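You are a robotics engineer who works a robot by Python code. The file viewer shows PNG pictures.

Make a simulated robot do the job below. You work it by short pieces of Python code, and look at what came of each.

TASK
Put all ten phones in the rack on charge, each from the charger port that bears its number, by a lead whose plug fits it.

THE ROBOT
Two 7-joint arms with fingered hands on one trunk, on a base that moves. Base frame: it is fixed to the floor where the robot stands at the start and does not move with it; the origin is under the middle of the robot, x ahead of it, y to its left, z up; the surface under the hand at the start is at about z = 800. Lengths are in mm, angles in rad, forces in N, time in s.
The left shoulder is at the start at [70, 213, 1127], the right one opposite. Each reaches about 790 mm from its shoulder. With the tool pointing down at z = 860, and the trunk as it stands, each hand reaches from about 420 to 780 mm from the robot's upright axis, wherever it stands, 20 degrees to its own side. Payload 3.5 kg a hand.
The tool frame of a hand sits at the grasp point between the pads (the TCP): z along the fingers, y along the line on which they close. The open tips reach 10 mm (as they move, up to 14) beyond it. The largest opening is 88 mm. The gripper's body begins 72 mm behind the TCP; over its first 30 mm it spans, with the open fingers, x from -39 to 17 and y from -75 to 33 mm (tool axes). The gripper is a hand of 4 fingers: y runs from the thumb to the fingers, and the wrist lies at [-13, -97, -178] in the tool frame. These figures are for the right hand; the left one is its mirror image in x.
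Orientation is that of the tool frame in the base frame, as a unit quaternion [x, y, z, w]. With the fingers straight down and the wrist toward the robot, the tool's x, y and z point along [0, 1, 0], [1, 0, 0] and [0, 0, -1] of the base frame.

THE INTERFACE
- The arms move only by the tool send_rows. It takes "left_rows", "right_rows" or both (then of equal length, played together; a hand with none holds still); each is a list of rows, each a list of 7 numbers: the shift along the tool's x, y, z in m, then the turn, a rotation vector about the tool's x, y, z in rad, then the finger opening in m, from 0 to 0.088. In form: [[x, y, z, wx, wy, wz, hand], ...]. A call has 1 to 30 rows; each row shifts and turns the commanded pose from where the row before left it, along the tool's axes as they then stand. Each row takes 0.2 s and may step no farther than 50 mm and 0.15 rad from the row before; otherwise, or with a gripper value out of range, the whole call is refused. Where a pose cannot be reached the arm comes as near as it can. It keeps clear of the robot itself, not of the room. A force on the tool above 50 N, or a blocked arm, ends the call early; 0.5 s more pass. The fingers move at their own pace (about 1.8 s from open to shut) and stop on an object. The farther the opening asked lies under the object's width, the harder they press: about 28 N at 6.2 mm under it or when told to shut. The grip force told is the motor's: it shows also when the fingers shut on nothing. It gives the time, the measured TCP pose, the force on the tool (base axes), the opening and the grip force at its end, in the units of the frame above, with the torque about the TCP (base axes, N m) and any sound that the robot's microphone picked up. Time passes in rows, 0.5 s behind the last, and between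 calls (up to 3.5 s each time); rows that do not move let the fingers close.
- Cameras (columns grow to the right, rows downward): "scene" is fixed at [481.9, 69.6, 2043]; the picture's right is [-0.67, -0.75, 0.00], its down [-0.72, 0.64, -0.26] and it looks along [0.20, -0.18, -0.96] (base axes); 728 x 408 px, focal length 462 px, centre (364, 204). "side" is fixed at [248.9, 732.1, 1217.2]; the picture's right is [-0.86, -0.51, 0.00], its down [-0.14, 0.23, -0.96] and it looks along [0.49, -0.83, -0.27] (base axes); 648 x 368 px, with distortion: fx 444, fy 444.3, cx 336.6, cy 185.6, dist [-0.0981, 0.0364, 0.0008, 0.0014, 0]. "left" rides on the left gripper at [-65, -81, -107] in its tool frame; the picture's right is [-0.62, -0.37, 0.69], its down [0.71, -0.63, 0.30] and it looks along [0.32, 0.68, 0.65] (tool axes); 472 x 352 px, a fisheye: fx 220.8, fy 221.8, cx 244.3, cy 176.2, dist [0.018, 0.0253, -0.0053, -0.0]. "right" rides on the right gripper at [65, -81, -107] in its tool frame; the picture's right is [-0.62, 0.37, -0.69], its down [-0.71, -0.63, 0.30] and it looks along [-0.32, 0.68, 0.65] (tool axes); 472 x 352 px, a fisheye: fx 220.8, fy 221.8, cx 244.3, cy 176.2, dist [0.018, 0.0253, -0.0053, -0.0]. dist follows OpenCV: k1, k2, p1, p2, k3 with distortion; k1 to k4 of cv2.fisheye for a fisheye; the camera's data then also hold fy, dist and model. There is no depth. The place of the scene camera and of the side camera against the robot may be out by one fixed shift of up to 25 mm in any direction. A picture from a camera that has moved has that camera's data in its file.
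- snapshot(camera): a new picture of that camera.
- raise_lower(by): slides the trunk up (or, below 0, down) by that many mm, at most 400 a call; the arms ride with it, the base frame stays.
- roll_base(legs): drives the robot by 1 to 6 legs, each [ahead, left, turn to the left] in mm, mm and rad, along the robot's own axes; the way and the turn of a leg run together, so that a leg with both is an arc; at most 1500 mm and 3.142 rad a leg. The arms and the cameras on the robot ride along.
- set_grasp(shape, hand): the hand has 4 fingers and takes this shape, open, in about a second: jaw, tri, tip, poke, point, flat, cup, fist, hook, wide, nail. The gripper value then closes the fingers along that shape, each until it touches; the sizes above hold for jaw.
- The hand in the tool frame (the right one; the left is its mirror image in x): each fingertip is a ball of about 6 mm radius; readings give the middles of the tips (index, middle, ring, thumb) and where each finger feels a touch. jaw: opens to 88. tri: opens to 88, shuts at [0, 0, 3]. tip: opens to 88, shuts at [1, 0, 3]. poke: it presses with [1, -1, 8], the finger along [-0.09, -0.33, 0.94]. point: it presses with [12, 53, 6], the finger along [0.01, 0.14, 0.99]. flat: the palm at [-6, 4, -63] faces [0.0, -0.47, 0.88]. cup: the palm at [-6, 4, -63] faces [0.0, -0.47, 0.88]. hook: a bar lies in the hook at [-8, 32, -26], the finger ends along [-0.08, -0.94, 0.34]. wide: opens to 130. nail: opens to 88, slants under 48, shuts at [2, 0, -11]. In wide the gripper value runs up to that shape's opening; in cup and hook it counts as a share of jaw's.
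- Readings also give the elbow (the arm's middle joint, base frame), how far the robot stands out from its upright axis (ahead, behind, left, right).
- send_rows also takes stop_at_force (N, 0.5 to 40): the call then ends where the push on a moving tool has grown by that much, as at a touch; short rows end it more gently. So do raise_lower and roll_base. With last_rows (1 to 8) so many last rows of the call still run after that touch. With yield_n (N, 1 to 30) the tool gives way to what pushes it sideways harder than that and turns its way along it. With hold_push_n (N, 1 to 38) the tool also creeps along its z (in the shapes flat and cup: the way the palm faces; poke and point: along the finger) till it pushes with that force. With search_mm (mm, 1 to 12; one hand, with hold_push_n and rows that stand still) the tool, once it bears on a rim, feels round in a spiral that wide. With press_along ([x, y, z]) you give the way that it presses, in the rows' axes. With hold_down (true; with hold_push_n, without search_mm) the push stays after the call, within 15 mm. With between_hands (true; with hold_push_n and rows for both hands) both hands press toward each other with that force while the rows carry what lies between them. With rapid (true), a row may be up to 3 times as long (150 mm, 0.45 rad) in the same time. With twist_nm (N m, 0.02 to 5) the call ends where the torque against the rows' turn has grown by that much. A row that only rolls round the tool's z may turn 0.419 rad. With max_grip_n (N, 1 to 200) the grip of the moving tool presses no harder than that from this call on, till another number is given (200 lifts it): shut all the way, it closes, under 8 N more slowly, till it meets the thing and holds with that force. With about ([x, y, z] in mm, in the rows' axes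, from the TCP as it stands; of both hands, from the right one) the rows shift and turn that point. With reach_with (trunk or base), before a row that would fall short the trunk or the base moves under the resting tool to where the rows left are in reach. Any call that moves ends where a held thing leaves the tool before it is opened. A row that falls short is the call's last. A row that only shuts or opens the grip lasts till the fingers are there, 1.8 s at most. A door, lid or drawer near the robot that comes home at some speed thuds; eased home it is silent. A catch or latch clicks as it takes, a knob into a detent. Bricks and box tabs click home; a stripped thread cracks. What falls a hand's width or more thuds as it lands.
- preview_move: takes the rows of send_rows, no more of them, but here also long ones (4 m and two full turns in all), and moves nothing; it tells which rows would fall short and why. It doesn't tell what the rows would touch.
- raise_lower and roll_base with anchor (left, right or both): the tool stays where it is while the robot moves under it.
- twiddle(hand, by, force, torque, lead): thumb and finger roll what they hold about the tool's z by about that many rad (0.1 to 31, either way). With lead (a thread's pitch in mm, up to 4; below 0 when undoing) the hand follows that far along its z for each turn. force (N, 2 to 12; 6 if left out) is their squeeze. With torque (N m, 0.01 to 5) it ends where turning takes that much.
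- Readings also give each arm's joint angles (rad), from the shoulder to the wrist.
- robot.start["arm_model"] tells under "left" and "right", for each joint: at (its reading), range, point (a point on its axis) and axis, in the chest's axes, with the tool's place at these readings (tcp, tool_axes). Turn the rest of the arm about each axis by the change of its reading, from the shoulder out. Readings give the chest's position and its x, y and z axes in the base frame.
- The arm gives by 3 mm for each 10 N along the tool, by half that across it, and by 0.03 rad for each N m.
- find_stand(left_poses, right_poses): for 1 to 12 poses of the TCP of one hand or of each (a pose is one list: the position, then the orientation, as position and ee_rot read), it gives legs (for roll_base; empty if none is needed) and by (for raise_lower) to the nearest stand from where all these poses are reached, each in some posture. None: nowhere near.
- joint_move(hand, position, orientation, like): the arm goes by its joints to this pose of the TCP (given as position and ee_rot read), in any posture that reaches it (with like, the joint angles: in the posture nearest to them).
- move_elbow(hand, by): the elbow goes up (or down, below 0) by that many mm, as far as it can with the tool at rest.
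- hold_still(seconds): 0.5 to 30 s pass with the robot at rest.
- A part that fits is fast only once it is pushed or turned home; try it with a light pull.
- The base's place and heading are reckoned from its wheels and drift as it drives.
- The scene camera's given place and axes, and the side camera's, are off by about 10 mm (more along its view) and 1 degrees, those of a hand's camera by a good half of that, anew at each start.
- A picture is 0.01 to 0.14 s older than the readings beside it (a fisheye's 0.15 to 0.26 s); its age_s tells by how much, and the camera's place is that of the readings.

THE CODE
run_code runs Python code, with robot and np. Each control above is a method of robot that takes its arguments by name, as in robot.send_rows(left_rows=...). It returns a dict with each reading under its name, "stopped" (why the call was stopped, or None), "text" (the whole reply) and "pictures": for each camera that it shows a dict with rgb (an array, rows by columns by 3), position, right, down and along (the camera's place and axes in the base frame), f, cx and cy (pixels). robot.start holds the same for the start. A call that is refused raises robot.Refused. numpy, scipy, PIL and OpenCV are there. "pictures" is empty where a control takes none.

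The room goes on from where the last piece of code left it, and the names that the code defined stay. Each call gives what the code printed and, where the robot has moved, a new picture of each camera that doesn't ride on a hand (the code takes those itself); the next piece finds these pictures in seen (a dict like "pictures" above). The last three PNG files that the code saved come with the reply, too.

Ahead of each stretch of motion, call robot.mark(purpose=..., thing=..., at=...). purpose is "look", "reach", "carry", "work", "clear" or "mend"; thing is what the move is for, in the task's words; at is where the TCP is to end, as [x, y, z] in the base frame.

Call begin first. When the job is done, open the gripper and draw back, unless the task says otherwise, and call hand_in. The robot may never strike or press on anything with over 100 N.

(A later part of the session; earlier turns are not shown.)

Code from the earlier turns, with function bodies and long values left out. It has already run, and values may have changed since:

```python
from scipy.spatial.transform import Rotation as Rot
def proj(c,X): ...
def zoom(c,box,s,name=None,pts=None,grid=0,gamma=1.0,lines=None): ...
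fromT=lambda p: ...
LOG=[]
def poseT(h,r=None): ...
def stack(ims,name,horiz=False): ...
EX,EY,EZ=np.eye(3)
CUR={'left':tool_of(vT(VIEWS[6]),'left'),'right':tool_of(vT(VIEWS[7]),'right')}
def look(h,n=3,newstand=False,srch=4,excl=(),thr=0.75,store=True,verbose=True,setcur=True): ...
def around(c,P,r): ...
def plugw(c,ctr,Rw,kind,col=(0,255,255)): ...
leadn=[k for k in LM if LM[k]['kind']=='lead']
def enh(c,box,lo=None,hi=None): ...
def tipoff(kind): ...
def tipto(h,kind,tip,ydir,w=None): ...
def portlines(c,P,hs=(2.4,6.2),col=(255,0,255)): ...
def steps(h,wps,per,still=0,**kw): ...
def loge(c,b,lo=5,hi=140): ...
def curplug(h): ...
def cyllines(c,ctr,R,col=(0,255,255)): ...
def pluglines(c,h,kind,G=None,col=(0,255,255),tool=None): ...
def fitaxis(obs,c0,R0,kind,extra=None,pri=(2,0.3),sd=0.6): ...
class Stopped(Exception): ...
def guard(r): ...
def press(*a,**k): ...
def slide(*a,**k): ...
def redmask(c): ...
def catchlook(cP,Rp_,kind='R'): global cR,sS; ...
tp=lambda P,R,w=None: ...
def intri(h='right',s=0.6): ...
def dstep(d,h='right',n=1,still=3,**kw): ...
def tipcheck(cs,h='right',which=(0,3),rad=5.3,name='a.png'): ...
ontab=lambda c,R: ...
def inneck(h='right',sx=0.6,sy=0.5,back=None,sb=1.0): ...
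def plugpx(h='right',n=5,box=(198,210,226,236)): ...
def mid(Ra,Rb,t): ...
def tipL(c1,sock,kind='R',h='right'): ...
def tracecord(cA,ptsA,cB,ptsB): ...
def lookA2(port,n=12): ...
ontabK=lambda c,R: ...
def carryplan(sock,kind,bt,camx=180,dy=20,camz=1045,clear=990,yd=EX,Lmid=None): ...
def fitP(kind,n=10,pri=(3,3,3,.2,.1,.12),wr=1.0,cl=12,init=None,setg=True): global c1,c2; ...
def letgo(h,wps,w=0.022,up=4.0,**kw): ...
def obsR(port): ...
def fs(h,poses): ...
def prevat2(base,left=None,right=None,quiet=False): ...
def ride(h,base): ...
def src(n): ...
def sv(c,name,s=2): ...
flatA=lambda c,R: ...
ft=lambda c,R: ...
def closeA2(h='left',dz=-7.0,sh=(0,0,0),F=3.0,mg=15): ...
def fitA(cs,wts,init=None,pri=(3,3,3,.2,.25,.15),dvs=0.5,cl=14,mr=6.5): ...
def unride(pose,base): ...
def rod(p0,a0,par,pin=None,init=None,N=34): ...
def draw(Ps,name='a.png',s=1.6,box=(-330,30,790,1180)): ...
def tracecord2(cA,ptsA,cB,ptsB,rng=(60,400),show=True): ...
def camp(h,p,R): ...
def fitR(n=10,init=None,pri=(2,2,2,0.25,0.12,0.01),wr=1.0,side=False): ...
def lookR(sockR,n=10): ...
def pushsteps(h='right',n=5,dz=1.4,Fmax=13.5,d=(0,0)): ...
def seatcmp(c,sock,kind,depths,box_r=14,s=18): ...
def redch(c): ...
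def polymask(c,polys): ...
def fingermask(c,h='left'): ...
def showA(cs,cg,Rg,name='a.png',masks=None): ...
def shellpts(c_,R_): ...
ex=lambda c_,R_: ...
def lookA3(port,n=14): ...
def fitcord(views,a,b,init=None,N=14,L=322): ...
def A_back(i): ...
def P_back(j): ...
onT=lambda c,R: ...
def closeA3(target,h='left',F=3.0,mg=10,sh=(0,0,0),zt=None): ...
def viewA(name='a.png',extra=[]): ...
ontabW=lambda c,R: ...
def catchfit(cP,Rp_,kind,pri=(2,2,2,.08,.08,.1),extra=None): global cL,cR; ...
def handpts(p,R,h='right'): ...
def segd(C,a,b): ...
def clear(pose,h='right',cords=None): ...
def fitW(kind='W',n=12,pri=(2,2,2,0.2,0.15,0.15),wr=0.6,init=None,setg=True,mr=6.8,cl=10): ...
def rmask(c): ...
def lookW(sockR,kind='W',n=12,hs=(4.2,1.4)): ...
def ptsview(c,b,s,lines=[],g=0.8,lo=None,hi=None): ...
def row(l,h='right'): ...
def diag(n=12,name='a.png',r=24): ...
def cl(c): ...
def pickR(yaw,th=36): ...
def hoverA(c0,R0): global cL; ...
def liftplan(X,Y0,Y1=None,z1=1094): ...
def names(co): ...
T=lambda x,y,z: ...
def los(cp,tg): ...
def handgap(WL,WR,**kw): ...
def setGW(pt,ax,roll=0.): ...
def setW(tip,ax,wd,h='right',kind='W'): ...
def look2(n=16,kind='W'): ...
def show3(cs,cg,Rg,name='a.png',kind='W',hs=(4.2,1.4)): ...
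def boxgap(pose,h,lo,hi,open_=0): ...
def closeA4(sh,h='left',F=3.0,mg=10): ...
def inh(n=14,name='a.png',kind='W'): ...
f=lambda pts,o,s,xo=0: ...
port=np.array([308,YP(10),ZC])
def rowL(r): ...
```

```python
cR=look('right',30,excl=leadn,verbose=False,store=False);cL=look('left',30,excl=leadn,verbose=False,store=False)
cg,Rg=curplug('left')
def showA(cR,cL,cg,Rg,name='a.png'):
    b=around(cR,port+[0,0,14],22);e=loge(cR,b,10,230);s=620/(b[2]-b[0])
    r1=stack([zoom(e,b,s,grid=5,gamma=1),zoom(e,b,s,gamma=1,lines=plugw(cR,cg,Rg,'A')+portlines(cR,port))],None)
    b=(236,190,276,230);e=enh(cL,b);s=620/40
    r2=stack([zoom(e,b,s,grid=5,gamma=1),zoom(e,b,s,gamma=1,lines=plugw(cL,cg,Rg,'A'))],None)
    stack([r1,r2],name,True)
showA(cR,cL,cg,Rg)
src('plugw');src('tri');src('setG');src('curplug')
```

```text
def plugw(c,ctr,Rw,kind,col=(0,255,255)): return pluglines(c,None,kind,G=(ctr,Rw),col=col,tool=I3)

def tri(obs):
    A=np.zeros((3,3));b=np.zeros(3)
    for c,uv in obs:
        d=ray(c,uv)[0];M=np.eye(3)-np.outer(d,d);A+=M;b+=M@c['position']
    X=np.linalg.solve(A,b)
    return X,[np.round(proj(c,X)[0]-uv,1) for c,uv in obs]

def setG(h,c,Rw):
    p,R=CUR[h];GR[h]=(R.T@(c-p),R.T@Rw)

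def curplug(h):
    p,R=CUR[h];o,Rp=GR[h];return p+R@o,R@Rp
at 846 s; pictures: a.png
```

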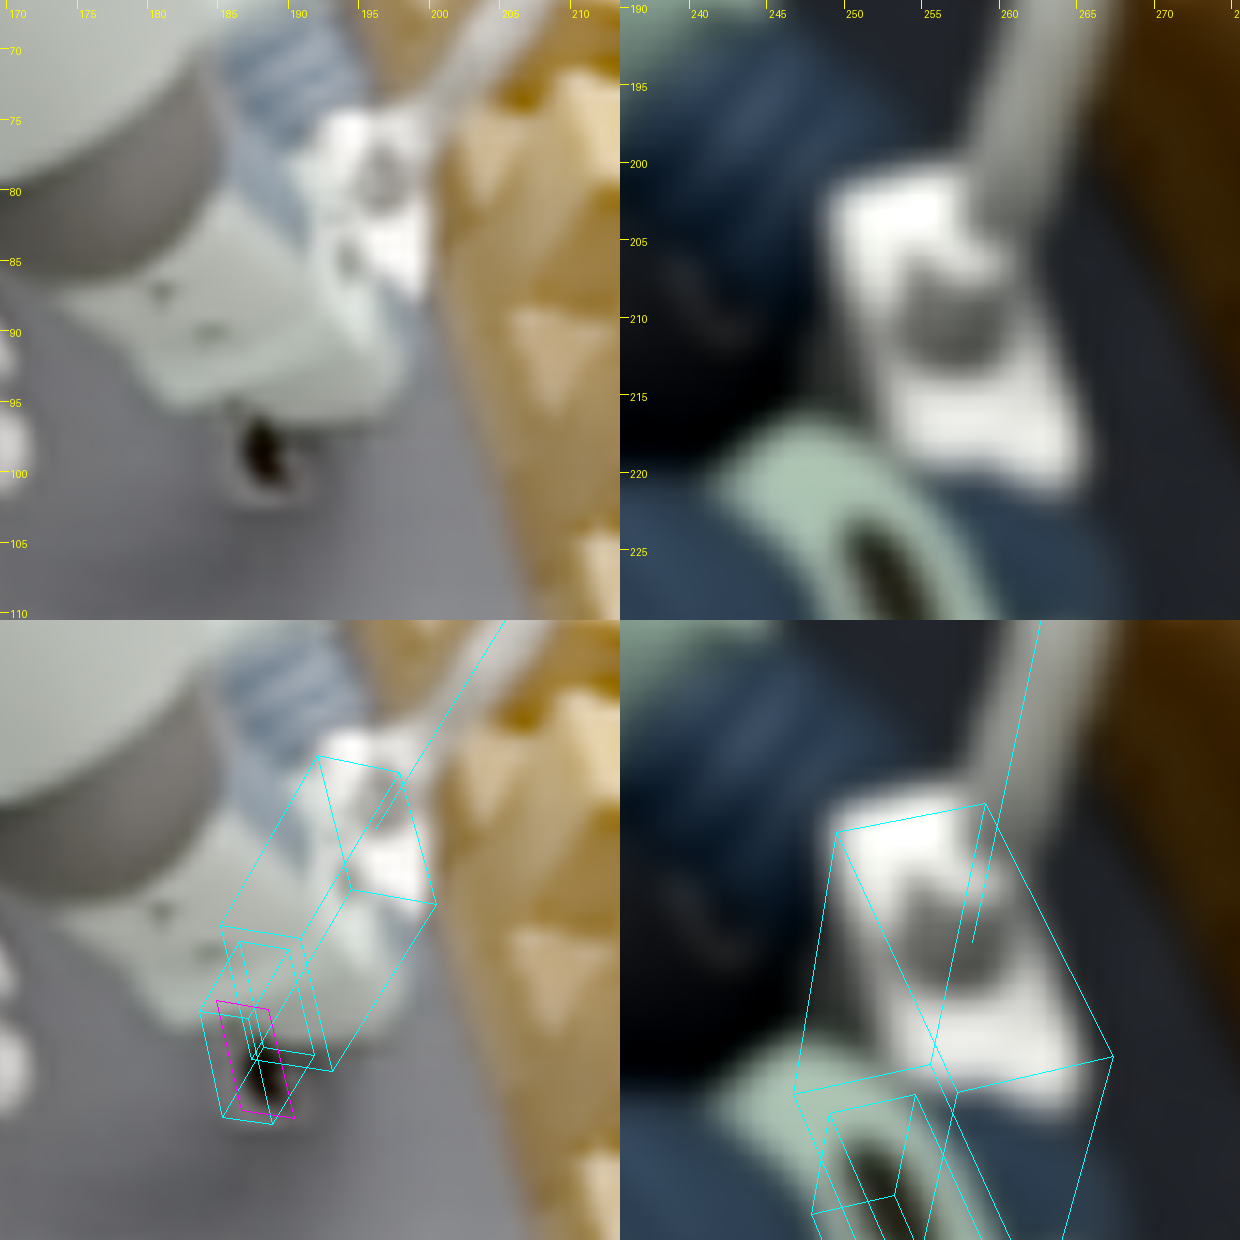

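```python
robot.mark(purpose='mend',thing='large plug of the lead for phone 10, cocked on the rim of port 10',at=fromT(CUR['left'][0]+[0,0,7]).tolist())
p,R=CUR['left'];z0=poseT('left')[0][2]
r=steps('left',[(p+[0,-1,9],R)],[2],still=0)
p,R=CUR['left']
r=steps('left',[(p+[0,-1,6],R)],[2],still=2,max_grip_n=5)
print('rose',poseT('left')[0][2]-z0)
cR=look('right',24,excl=leadn,verbose=False,store=False);cL=look('left',24,excl=leadn,verbose=True,store=False)
cg,Rg=curplug('left');print('tip-port',cg+tipoff('A')*Rg[:,2]-port,row(LOG[-1],'left'))
showA(cR,cL,cg,Rg)
```

```text
t 846.8 stopped None [] cmd [ 0. -1.  9.] read [ 1.98 -1.23  3.4 ] F [-0.85  0.35 -0.9 ] g 8.9 left_touch: [[-1.4, 6.6, 4.3], -, -, [-1.2, -8.6, 2.9]]
t 848.1 stopped None [] cmd [ 0. -1.  6.] read [-2.2   0.55  7.6 ] F [0.17 0.15 0.1 ] g 2.9 left_touch: [[-0.9, 5.9, 3.8], -, -, [-0.1, -9.2, 2.7]]
rose 11.0
left n 12 inl 9 med 0.28 dv [-1.72 -1.24  0.17] [-0.63 -0.01  0.26] sd [0.53 0.33 0.37]
  pinch at [ 304.47 -351.19  892.77] was [ 304.38 -349.71  898.15] dR [-4.95  3.95 -2.05]
tip-port [-0.48 -2.34  7.12]   848.1 z  896.6 xy[ 838.6 -135.3] F[0.2 0.1 0.1] g  2.9 w  9.7 I[-0.7, 9.6, 4.4] T[0.3, -14.6, 3.4] tc[-0.9, 5.9, 3.8][-0.1, -9.2, 2.7]
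at 848 s; pictures: scene, side, a.png
```

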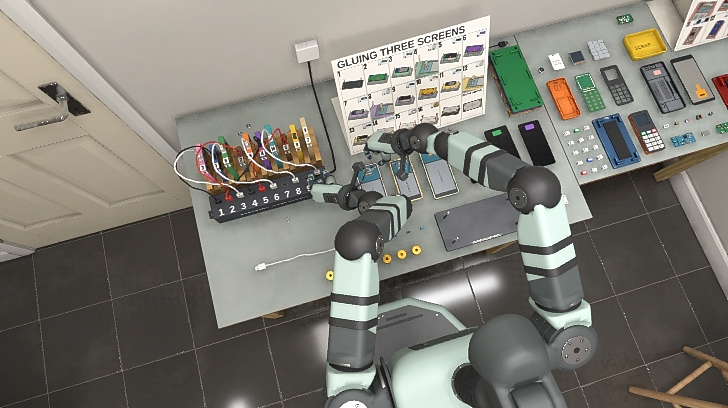

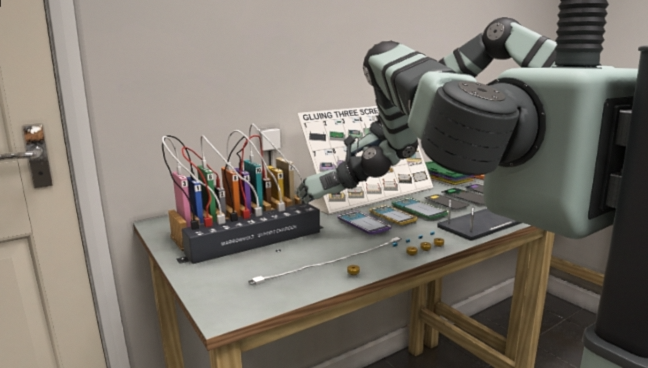

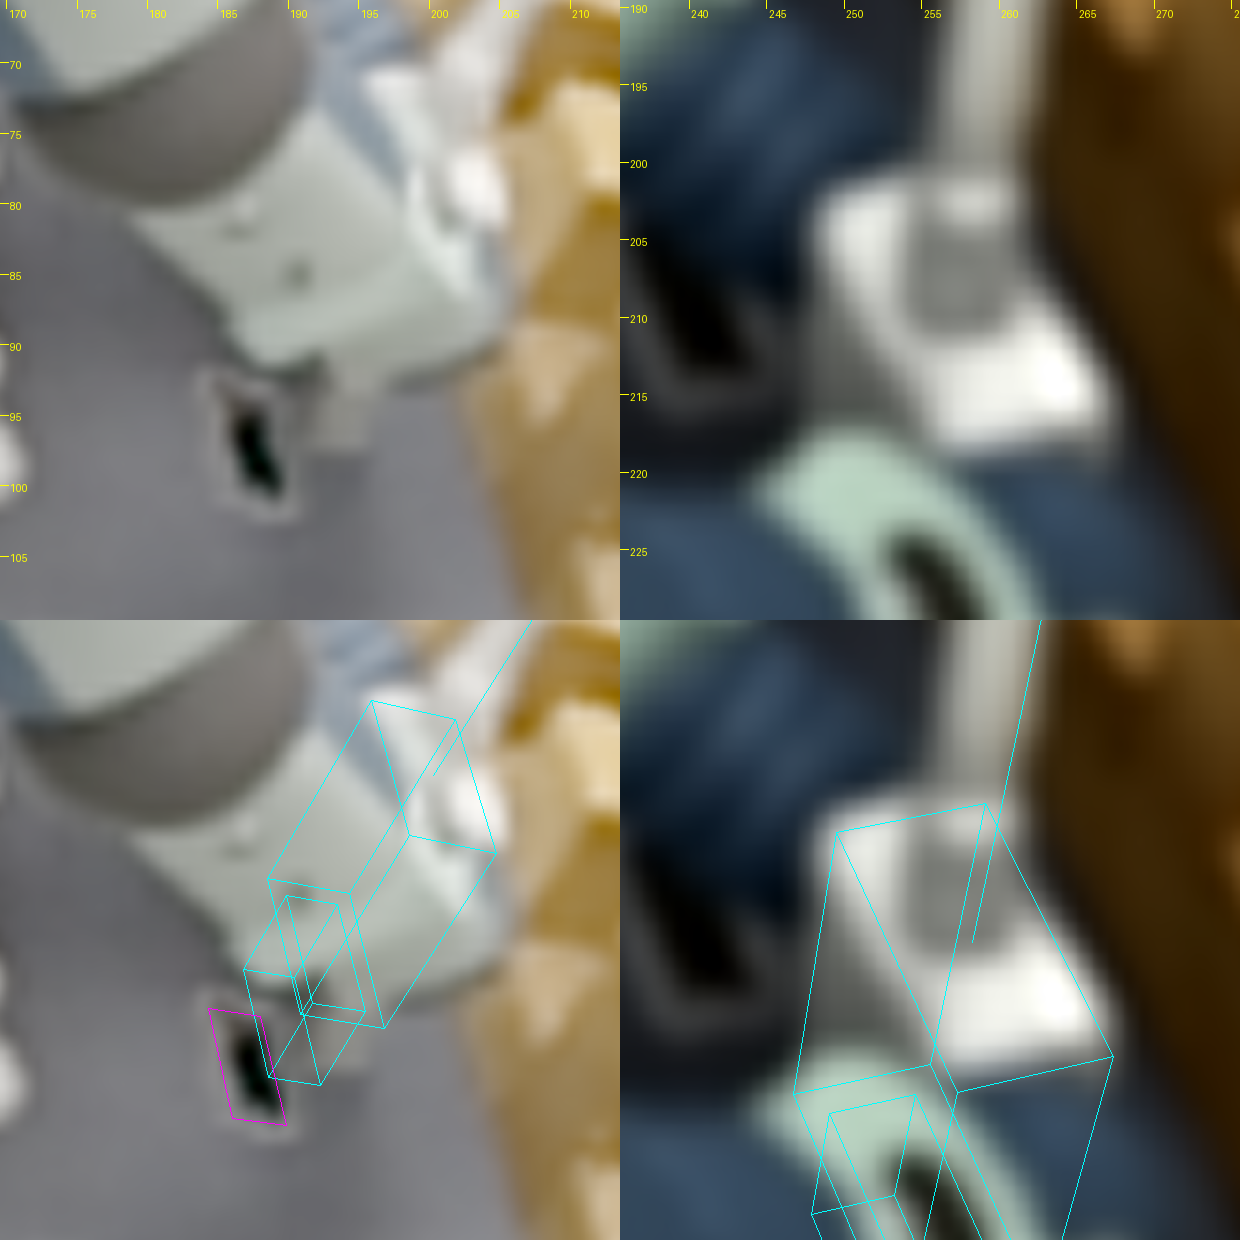

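```python
from scipy.optimize import least_squares
def fitpts(obs,c0,R0,pri=(3,3,3,.2,.2,.2),dvs=0.4):
    "obs: (camera, point in plug frame, pixel, sigma); each camera may be shifted a little"
    cams=[];[cams.append(o[0]) for o in obs if not any(o[0] is k for k in cams)]
    def f(x):
        R=Rot.from_rotvec(x[3:6]).as_matrix()@R0;c=c0+x[:3];r=[]
        for cam,p,uv,s in obs:
            k=[cam is q for q in cams].index(True)
            r+=list((proj(cam,c+R@np.array(p,float))[0]+x[6+2*k:8+2*k]-uv)/s)
        return np.r_[r,x[:6]/np.array(pri),x[6:]/dvs]
    s=least_squares(f,np.zeros(6+2*len(cams)));x=s.x;R=Rot.from_rotvec(x[3:6]).as_matrix()@R0
    print('res',(s.fun[:2*len(obs)]).round(1),'dv',x[6:].round(2));return c0+x[:3],R
obs=[(cR,(3.6,7.55,-9.6),(195.3,70.5),.5),(cR,(-3.6,-7.55,-9.6),(205.4,81),.6),(cR,(2.25,-6,18.1),(191,97.6),.35),(cR,(-2.25,-6,18.1),(195.1,97.9),.35),
     (cL,(3.6,7.55,-9.6),(248.3,202.5),.5),(cL,(3.6,-7.55,-9.6),(256.5,218.5),.6),(cL,(-3.6,-7.55,-9.6),(267.8,216.8),.6)]
c_,R_=fitpts(obs,cg,Rg)
print('tip-port',c_+18.1*R_[:,2]-port,'axis',R_[:,2],'wdir',R_[:,1]);showA(cR,cL,c_,R_)
```

```text
res [ 0.7  0.  -0.4 -0.4  0.3  0.2 -0.6 -0.1  0.5  0.2  0.7  1.2 -1.2 -1.3] dv [ 0.02  0.07 -0.02 -0.05]
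tip-port [ 1.68 -2.59  8.77] axis [ 0.11 -0.   -0.99] wdir [-0.03  1.   -0.01]
at 848 s; pictures: a.png
```

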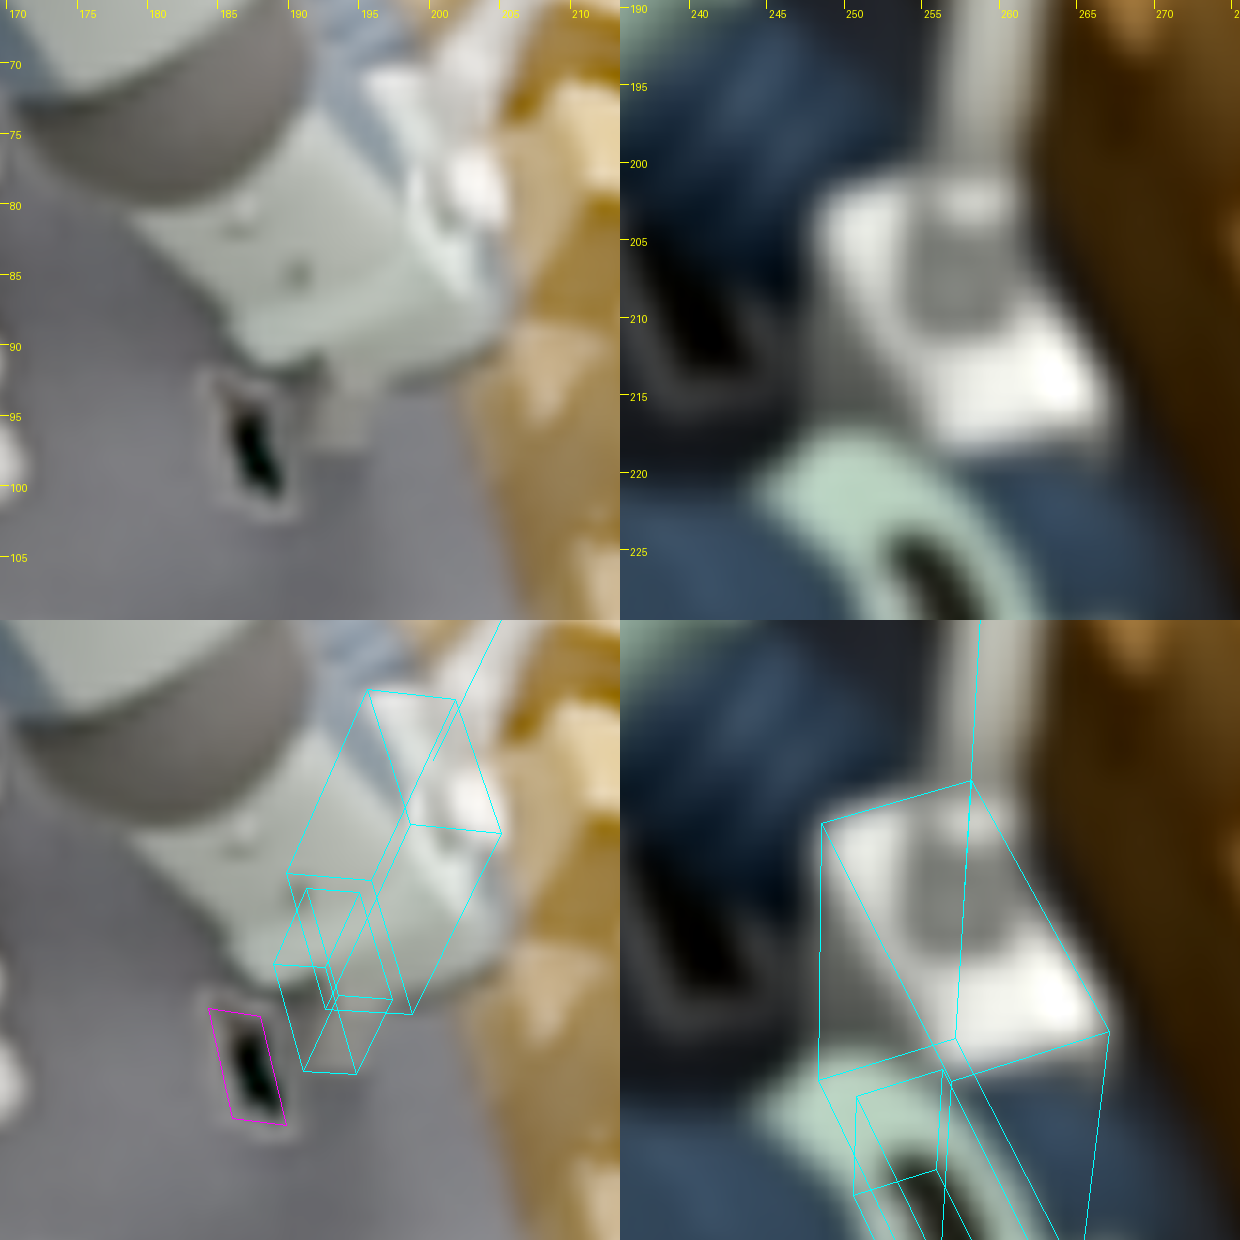

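```python
setW(port+[1.75,-2.4,8.6],[0.09,0,-1],[-0.05,1,0],'left','A')
g=tipto('left','A',port+[0,-0.3,2.6],EY)
robot.mark(purpose='work',thing='large plug of the lead for phone 10 into port 10',at=fromT(g[0]+[0,0,-11]).tolist())
print(g[0]-CUR['left'][0],np.degrees(Rot.from_matrix(g[1]@CUR['left'][1].T).as_rotvec()))
r=steps('left',[g[:2]],[4],still=2,max_grip_n=6)
cR=look('right',24,excl=leadn,verbose=False,store=False);cL=look('left',24,excl=leadn,verbose=True,store=False)
cg,Rg=curplug('left');print('tip-port',cg+tipoff('A')*Rg[:,2]-port,Rg[:,2],Rg[:,1],row(LOG[-1],'left'))
showA(cR,cL,cg,Rg)
```

```text
[ 0.58  2.4  -5.35] [ 0.13  5.14 -2.85]
t 849.4 stopped None [] cmd [ 0.58  2.4  -5.35] read [ 2.3   2.09 -6.9 ] F [-0.13  0.32 -0.09] g 2.9 left_touch: [[-1.4, 5.9, 3.5], -, -, [-0.1, -10.0, 3.1]]
left n 14 inl 10 med 0.28 dv [-1.13 -0.94 -0.17] [0.27 0.25 0.68] sd [0.48 0.29 0.33]
  pinch at [ 304.55 -348.    886.85] was [ 304.8  -348.93  887.15] dR [1.13 1.5  2.51]
tip-port [-0.28  0.65  2.29] [-0.  0. -1.] [-0.  1.  0.]   849.4 z  889.7 xy[ 841.6 -134.5] F[-0.1  0.3 -0.1] g  2.9 w  9.7 I[-0.7, 9.6, 4.4] T[0.8, -14.8, 3.0] tc[-1.4, 5.9, 3.5][-0.1, -10.0, 3.1]
at 849 s; pictures: scene, side, a.png
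```

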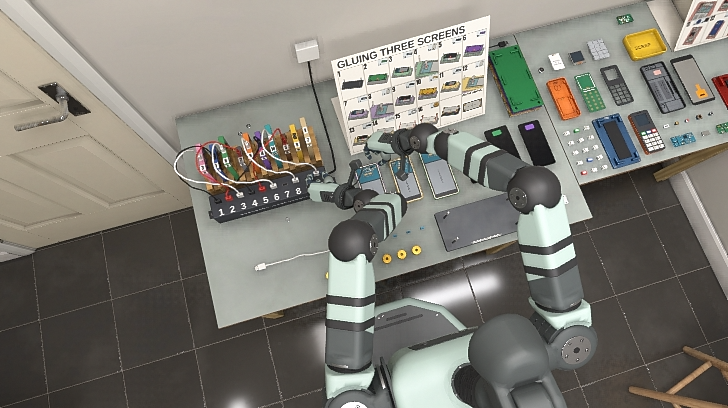

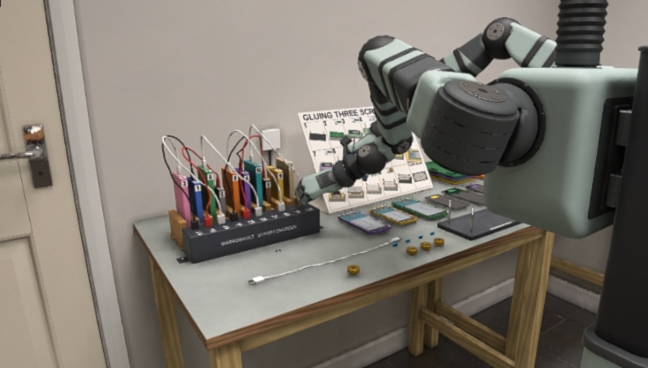

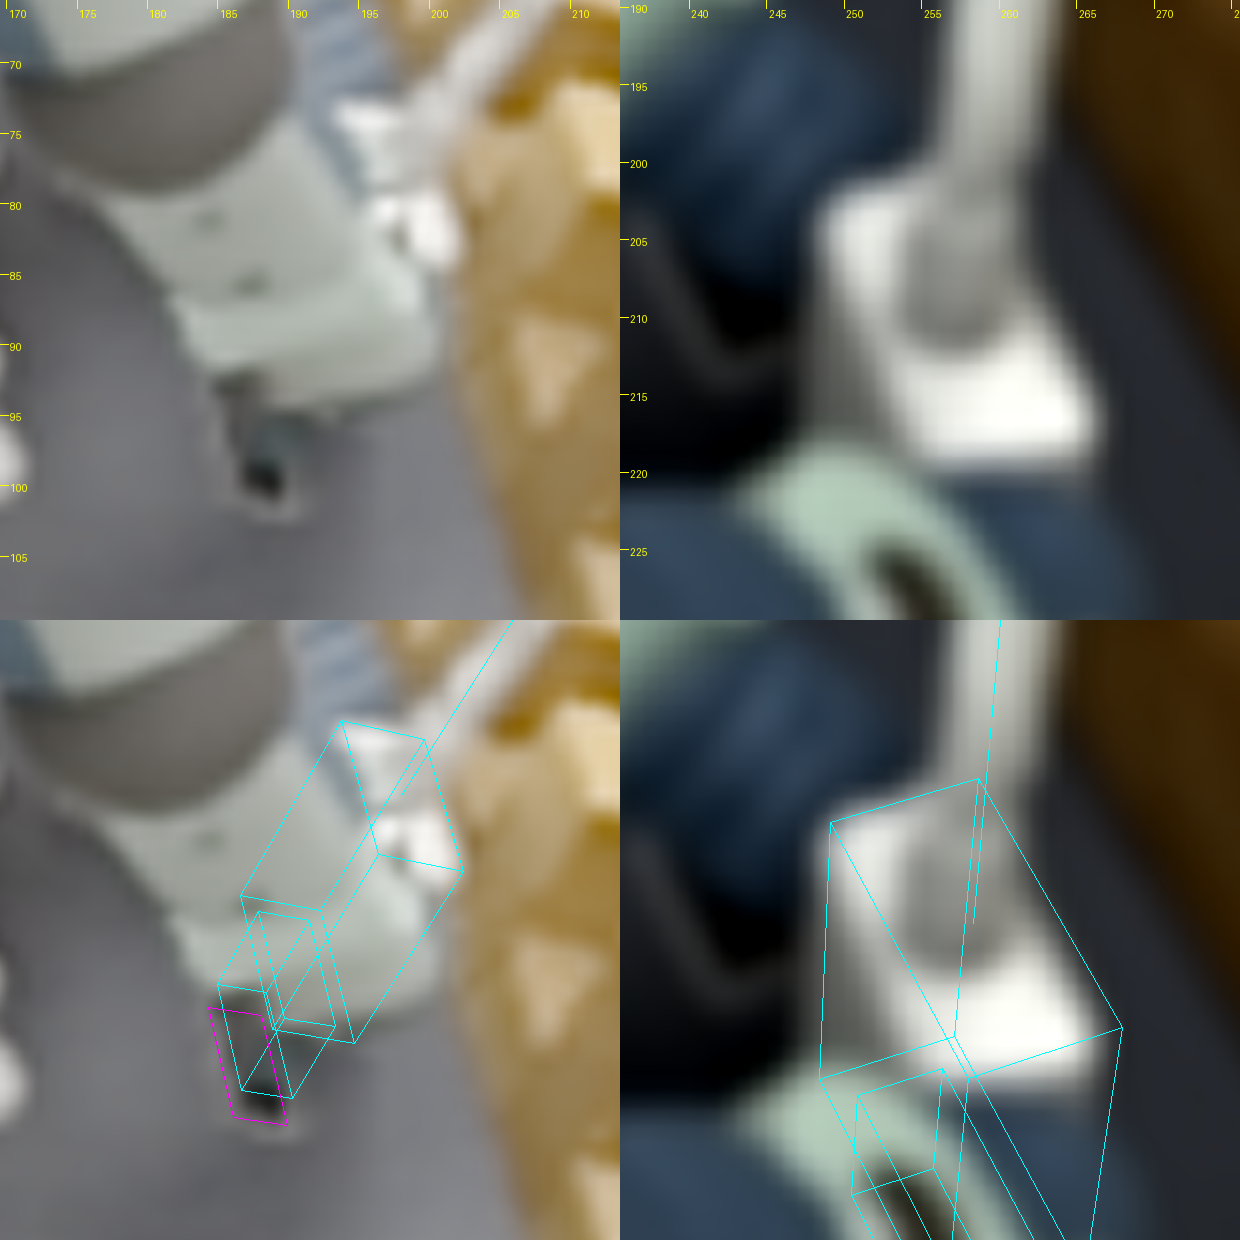

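```python
obs=[(cR,(3.6,7.55,-9.6),(193.3,72.8),.5),(cR,(-3.6,-7.55,-9.6),(202.4,83.9),.6),(cR,(2.25,-6,18.1),(186.9,98.6),.4),(cR,(2.25,6,18.1),(185.0,91.3),.6),
     (cL,(3.6,7.55,-9.6),(248.4,202.6),.5),(cL,(3.6,-7.55,-9.6),(255.3,219.6),.7),(cL,(-3.6,-7.55,-9.6),(266.8,218.0),.6)]
c_,R_=fitpts(obs,cg,Rg)
print('tip-port',c_+18.1*R_[:,2]-port,'axis',R_[:,2],'wdir',R_[:,1])
b=(179,87,199,107);e=loge(cR,b,10,110)
stack([zoom(e,b,32,grid=2,gamma=1),zoom(e,b,32,gamma=1,lines=plugw(cR,c_,R_,'A')+portlines(cR,port))],'b.png',True)
showA(cR,cL,c_,R_)
```

```text
res [ 0.8 -0.3 -1.2 -0.5 -0.8  0.4  0.9 -0.3  0.   0.6  1.1  1.  -0.6 -1.3] dv [ 0.14  0.13 -0.12 -0.04]
tip-port [-0.36  0.62  2.84] axis [ 0.04  0.03 -1.  ] wdir [0.05 1.   0.03]
at 849 s; pictures: b.png, a.png
```

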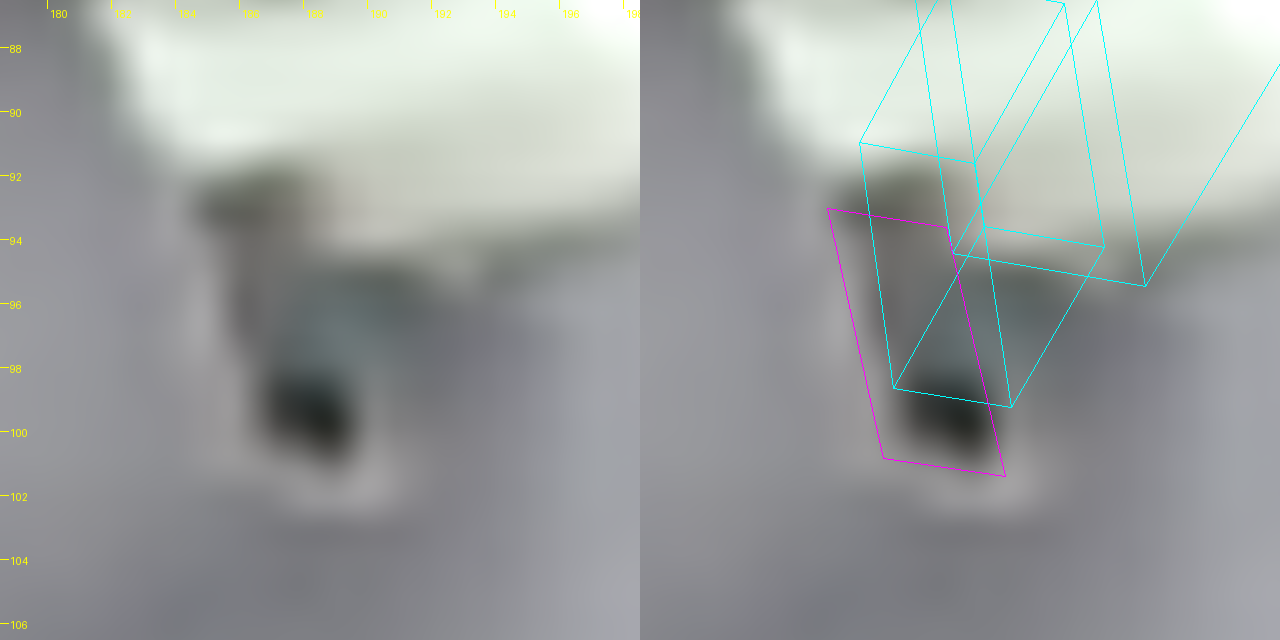

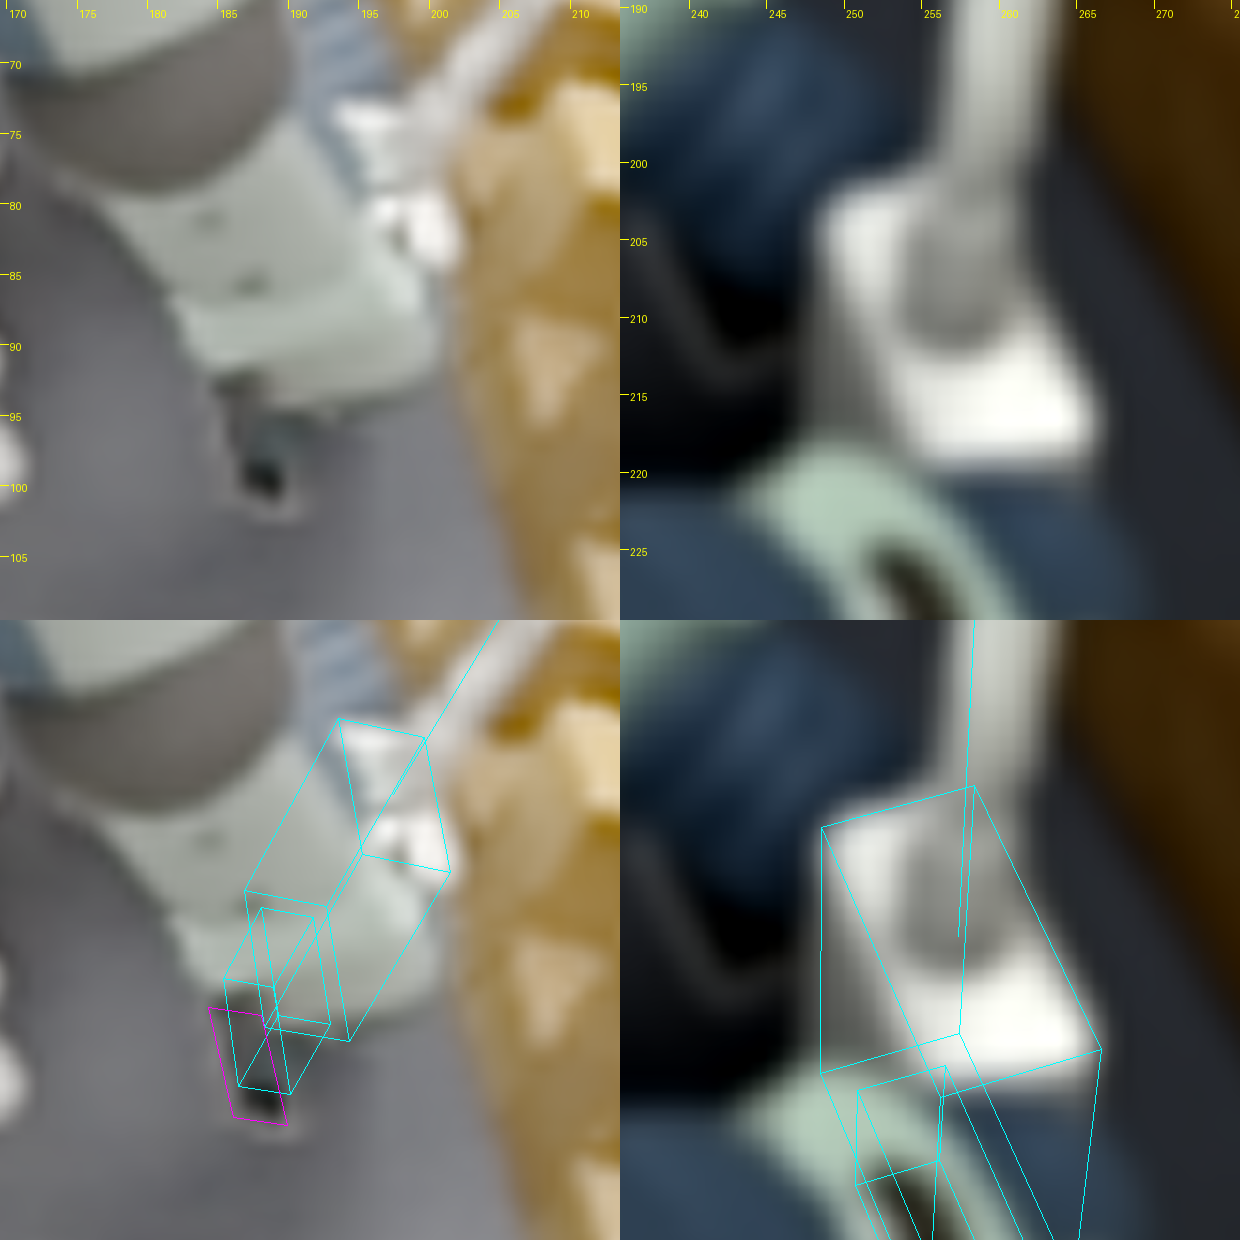

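```python
setW(port+[-0.55,0.9,2.6],[0.02,0.02,-1],[0.03,1,0.02],'left','A')
g1=tipto('left','A',port+[0,-0.15,1.6],EY);g2=tipto('left','A',port+[0,-0.15,-2.5],EY)
r=steps('left',[g1[:2],g2[:2]],[2,4],still=0,stop_at_force=2)
cR=look('right',24,excl=leadn,verbose=False,store=False);cL=look('left',24,excl=leadn,verbose=True,store=False)
cg,Rg=curplug('left');print('tip-port',cg+tipoff('A')*Rg[:,2]-port,Rg[:,2],Rg[:,1],row(LOG[-1],'left'))
b=(179,87,199,107);e=loge(cR,b,10,110)
stack([zoom(e,b,32,grid=2,gamma=1),zoom(e,b,32,gamma=1,lines=plugw(cR,cg,Rg,'A')+portlines(cR,port))],'b.png',True)
showA(cR,cL,cg,Rg)
```

```text
t 850.9 stopped stopped in row 5 (left hand): the force  [] cmd [ 0.98 -0.71 -5.03] read [ 1.   -1.73 -0.6 ] F [-1.43 -0.29  0.4 ] g 3.6 left_touch: [[-1.1, 6.5, 3.8], -, -, [0.3, -9.7, 3.0]]
dead reckoning far from reading [-6.92  1.19 -1.64  0.01 -0.02 -0.02]
left n 14 inl 10 med 0.19 dv [-0.88 -1.3  -0.28] [1.16 1.39 1.26] sd [0.45 0.29 0.31]
  pinch at [ 306.62 -348.58  885.14] was [ 304.74 -348.14  885.86] dR [-16.38  18.78  19.67]
tip-port [ 1.04 -0.07  0.86] [-0. -0. -1.] [ 0.  1. -0.]   850.9 z  889.1 xy[ 841.7 -136.5] F[-1.4 -0.3  0.4] g  3.6 w  9.6 I[0.0, 9.8, 4.1] T[0.8, -14.8, 3.0] tc[-1.1, 6.5, 3.8][0.3, -9.7, 3.0]
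at 851 s; pictures: scene, side, b.png, a.png
```

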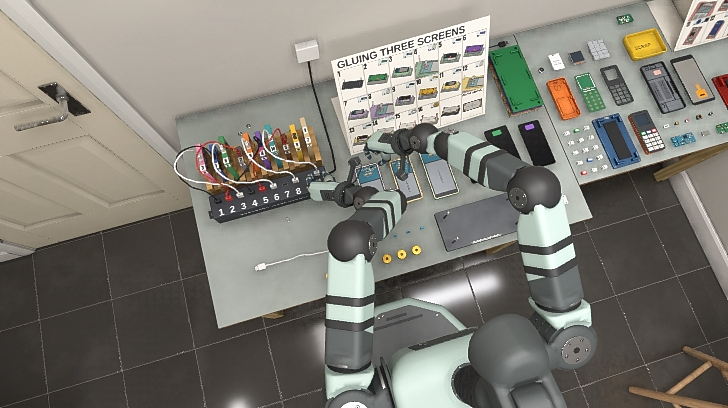

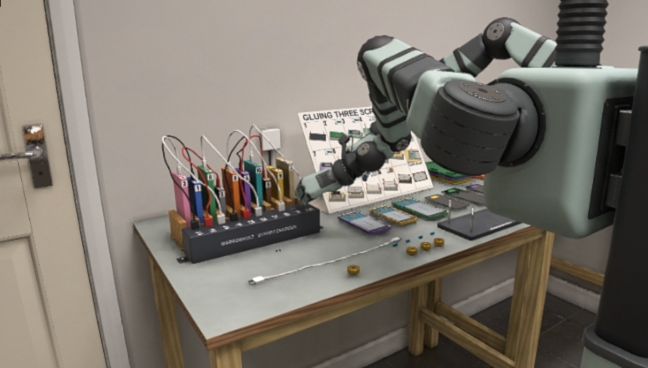

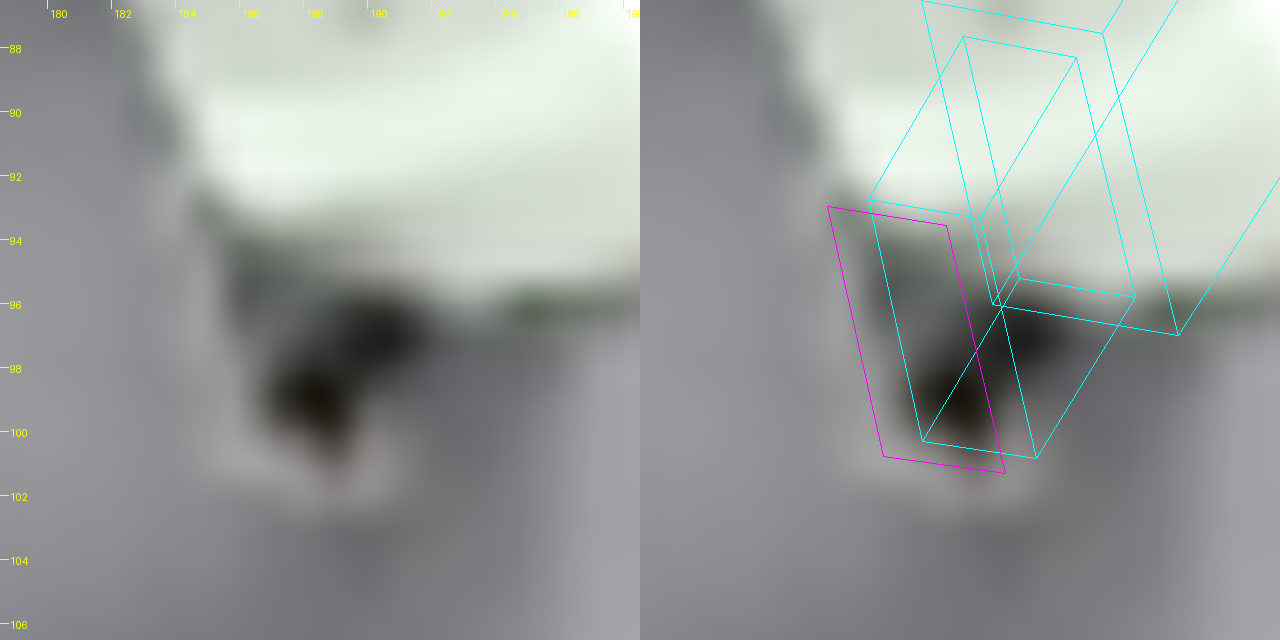

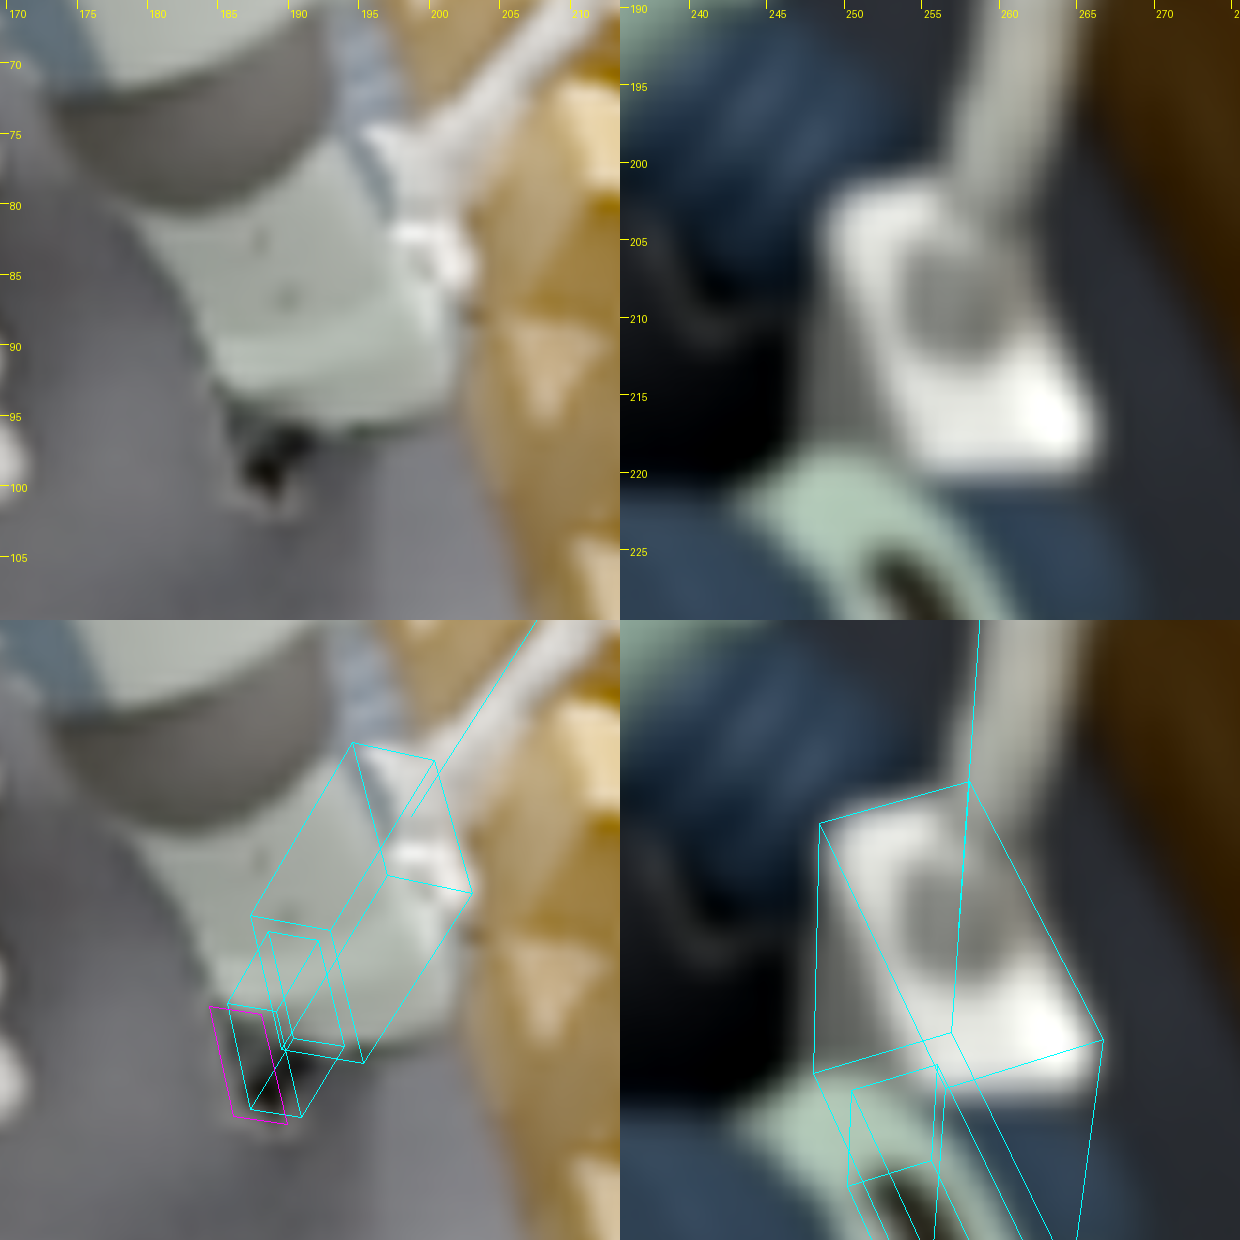

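```python
r=slide('left',5,[-0.8,-0.5,0],n=2,still=4,max_grip_n=7)
cR=look('right',24,excl=leadn,verbose=False,store=False);cL=look('left',24,excl=leadn,verbose=True,store=False)
cg,Rg=curplug('left');print('tip-port',cg+tipoff('A')*Rg[:,2]-port,Rg[:,2],Rg[:,1],row(LOG[-1],'left'))
showA(cR,cL,cg,Rg)
```

```text
t 852.2 stopped: None []
  left T [ 303.3 -349.2  886.9] F [-0.2 -0.3  4.3] w 10.4 g 7.2 q [ 1.94 -0.24  0.54  1.46  1.27  0.16  1.96]  [[-1.6, 6.0, 3.6], -, -, [0.5, -10.1, 1.8]]
moved [-2.23 -0.7  -2.2 ] meanF [-0.2  -0.27  4.26]
left n 12 inl 9 med 0.2 dv [ 0.24 -1.01 -0.59] [1.36 3.84 1.96] sd [0.46 0.29 0.31]
  pinch at [ 305.27 -349.79  883.06] was [ 304.39 -349.28  882.94] dR [ 0.69 -2.13 -0.84]
tip-port [-0.26 -1.26 -1.22] [-0.  0. -1.] [0.01 1.   0.  ]   852.2 z  886.9 xy[ 839.4 -136.1] F[-0.2 -0.3  4.3] g  7.2 w 10.4 I[-2.2, 9.5, 3.2] T[0.8, -14.8, 3.0] tc[-1.6, 6.0, 3.6][0.5, -10.1, 1.8]
at 852 s; pictures: scene, side, a.png
```

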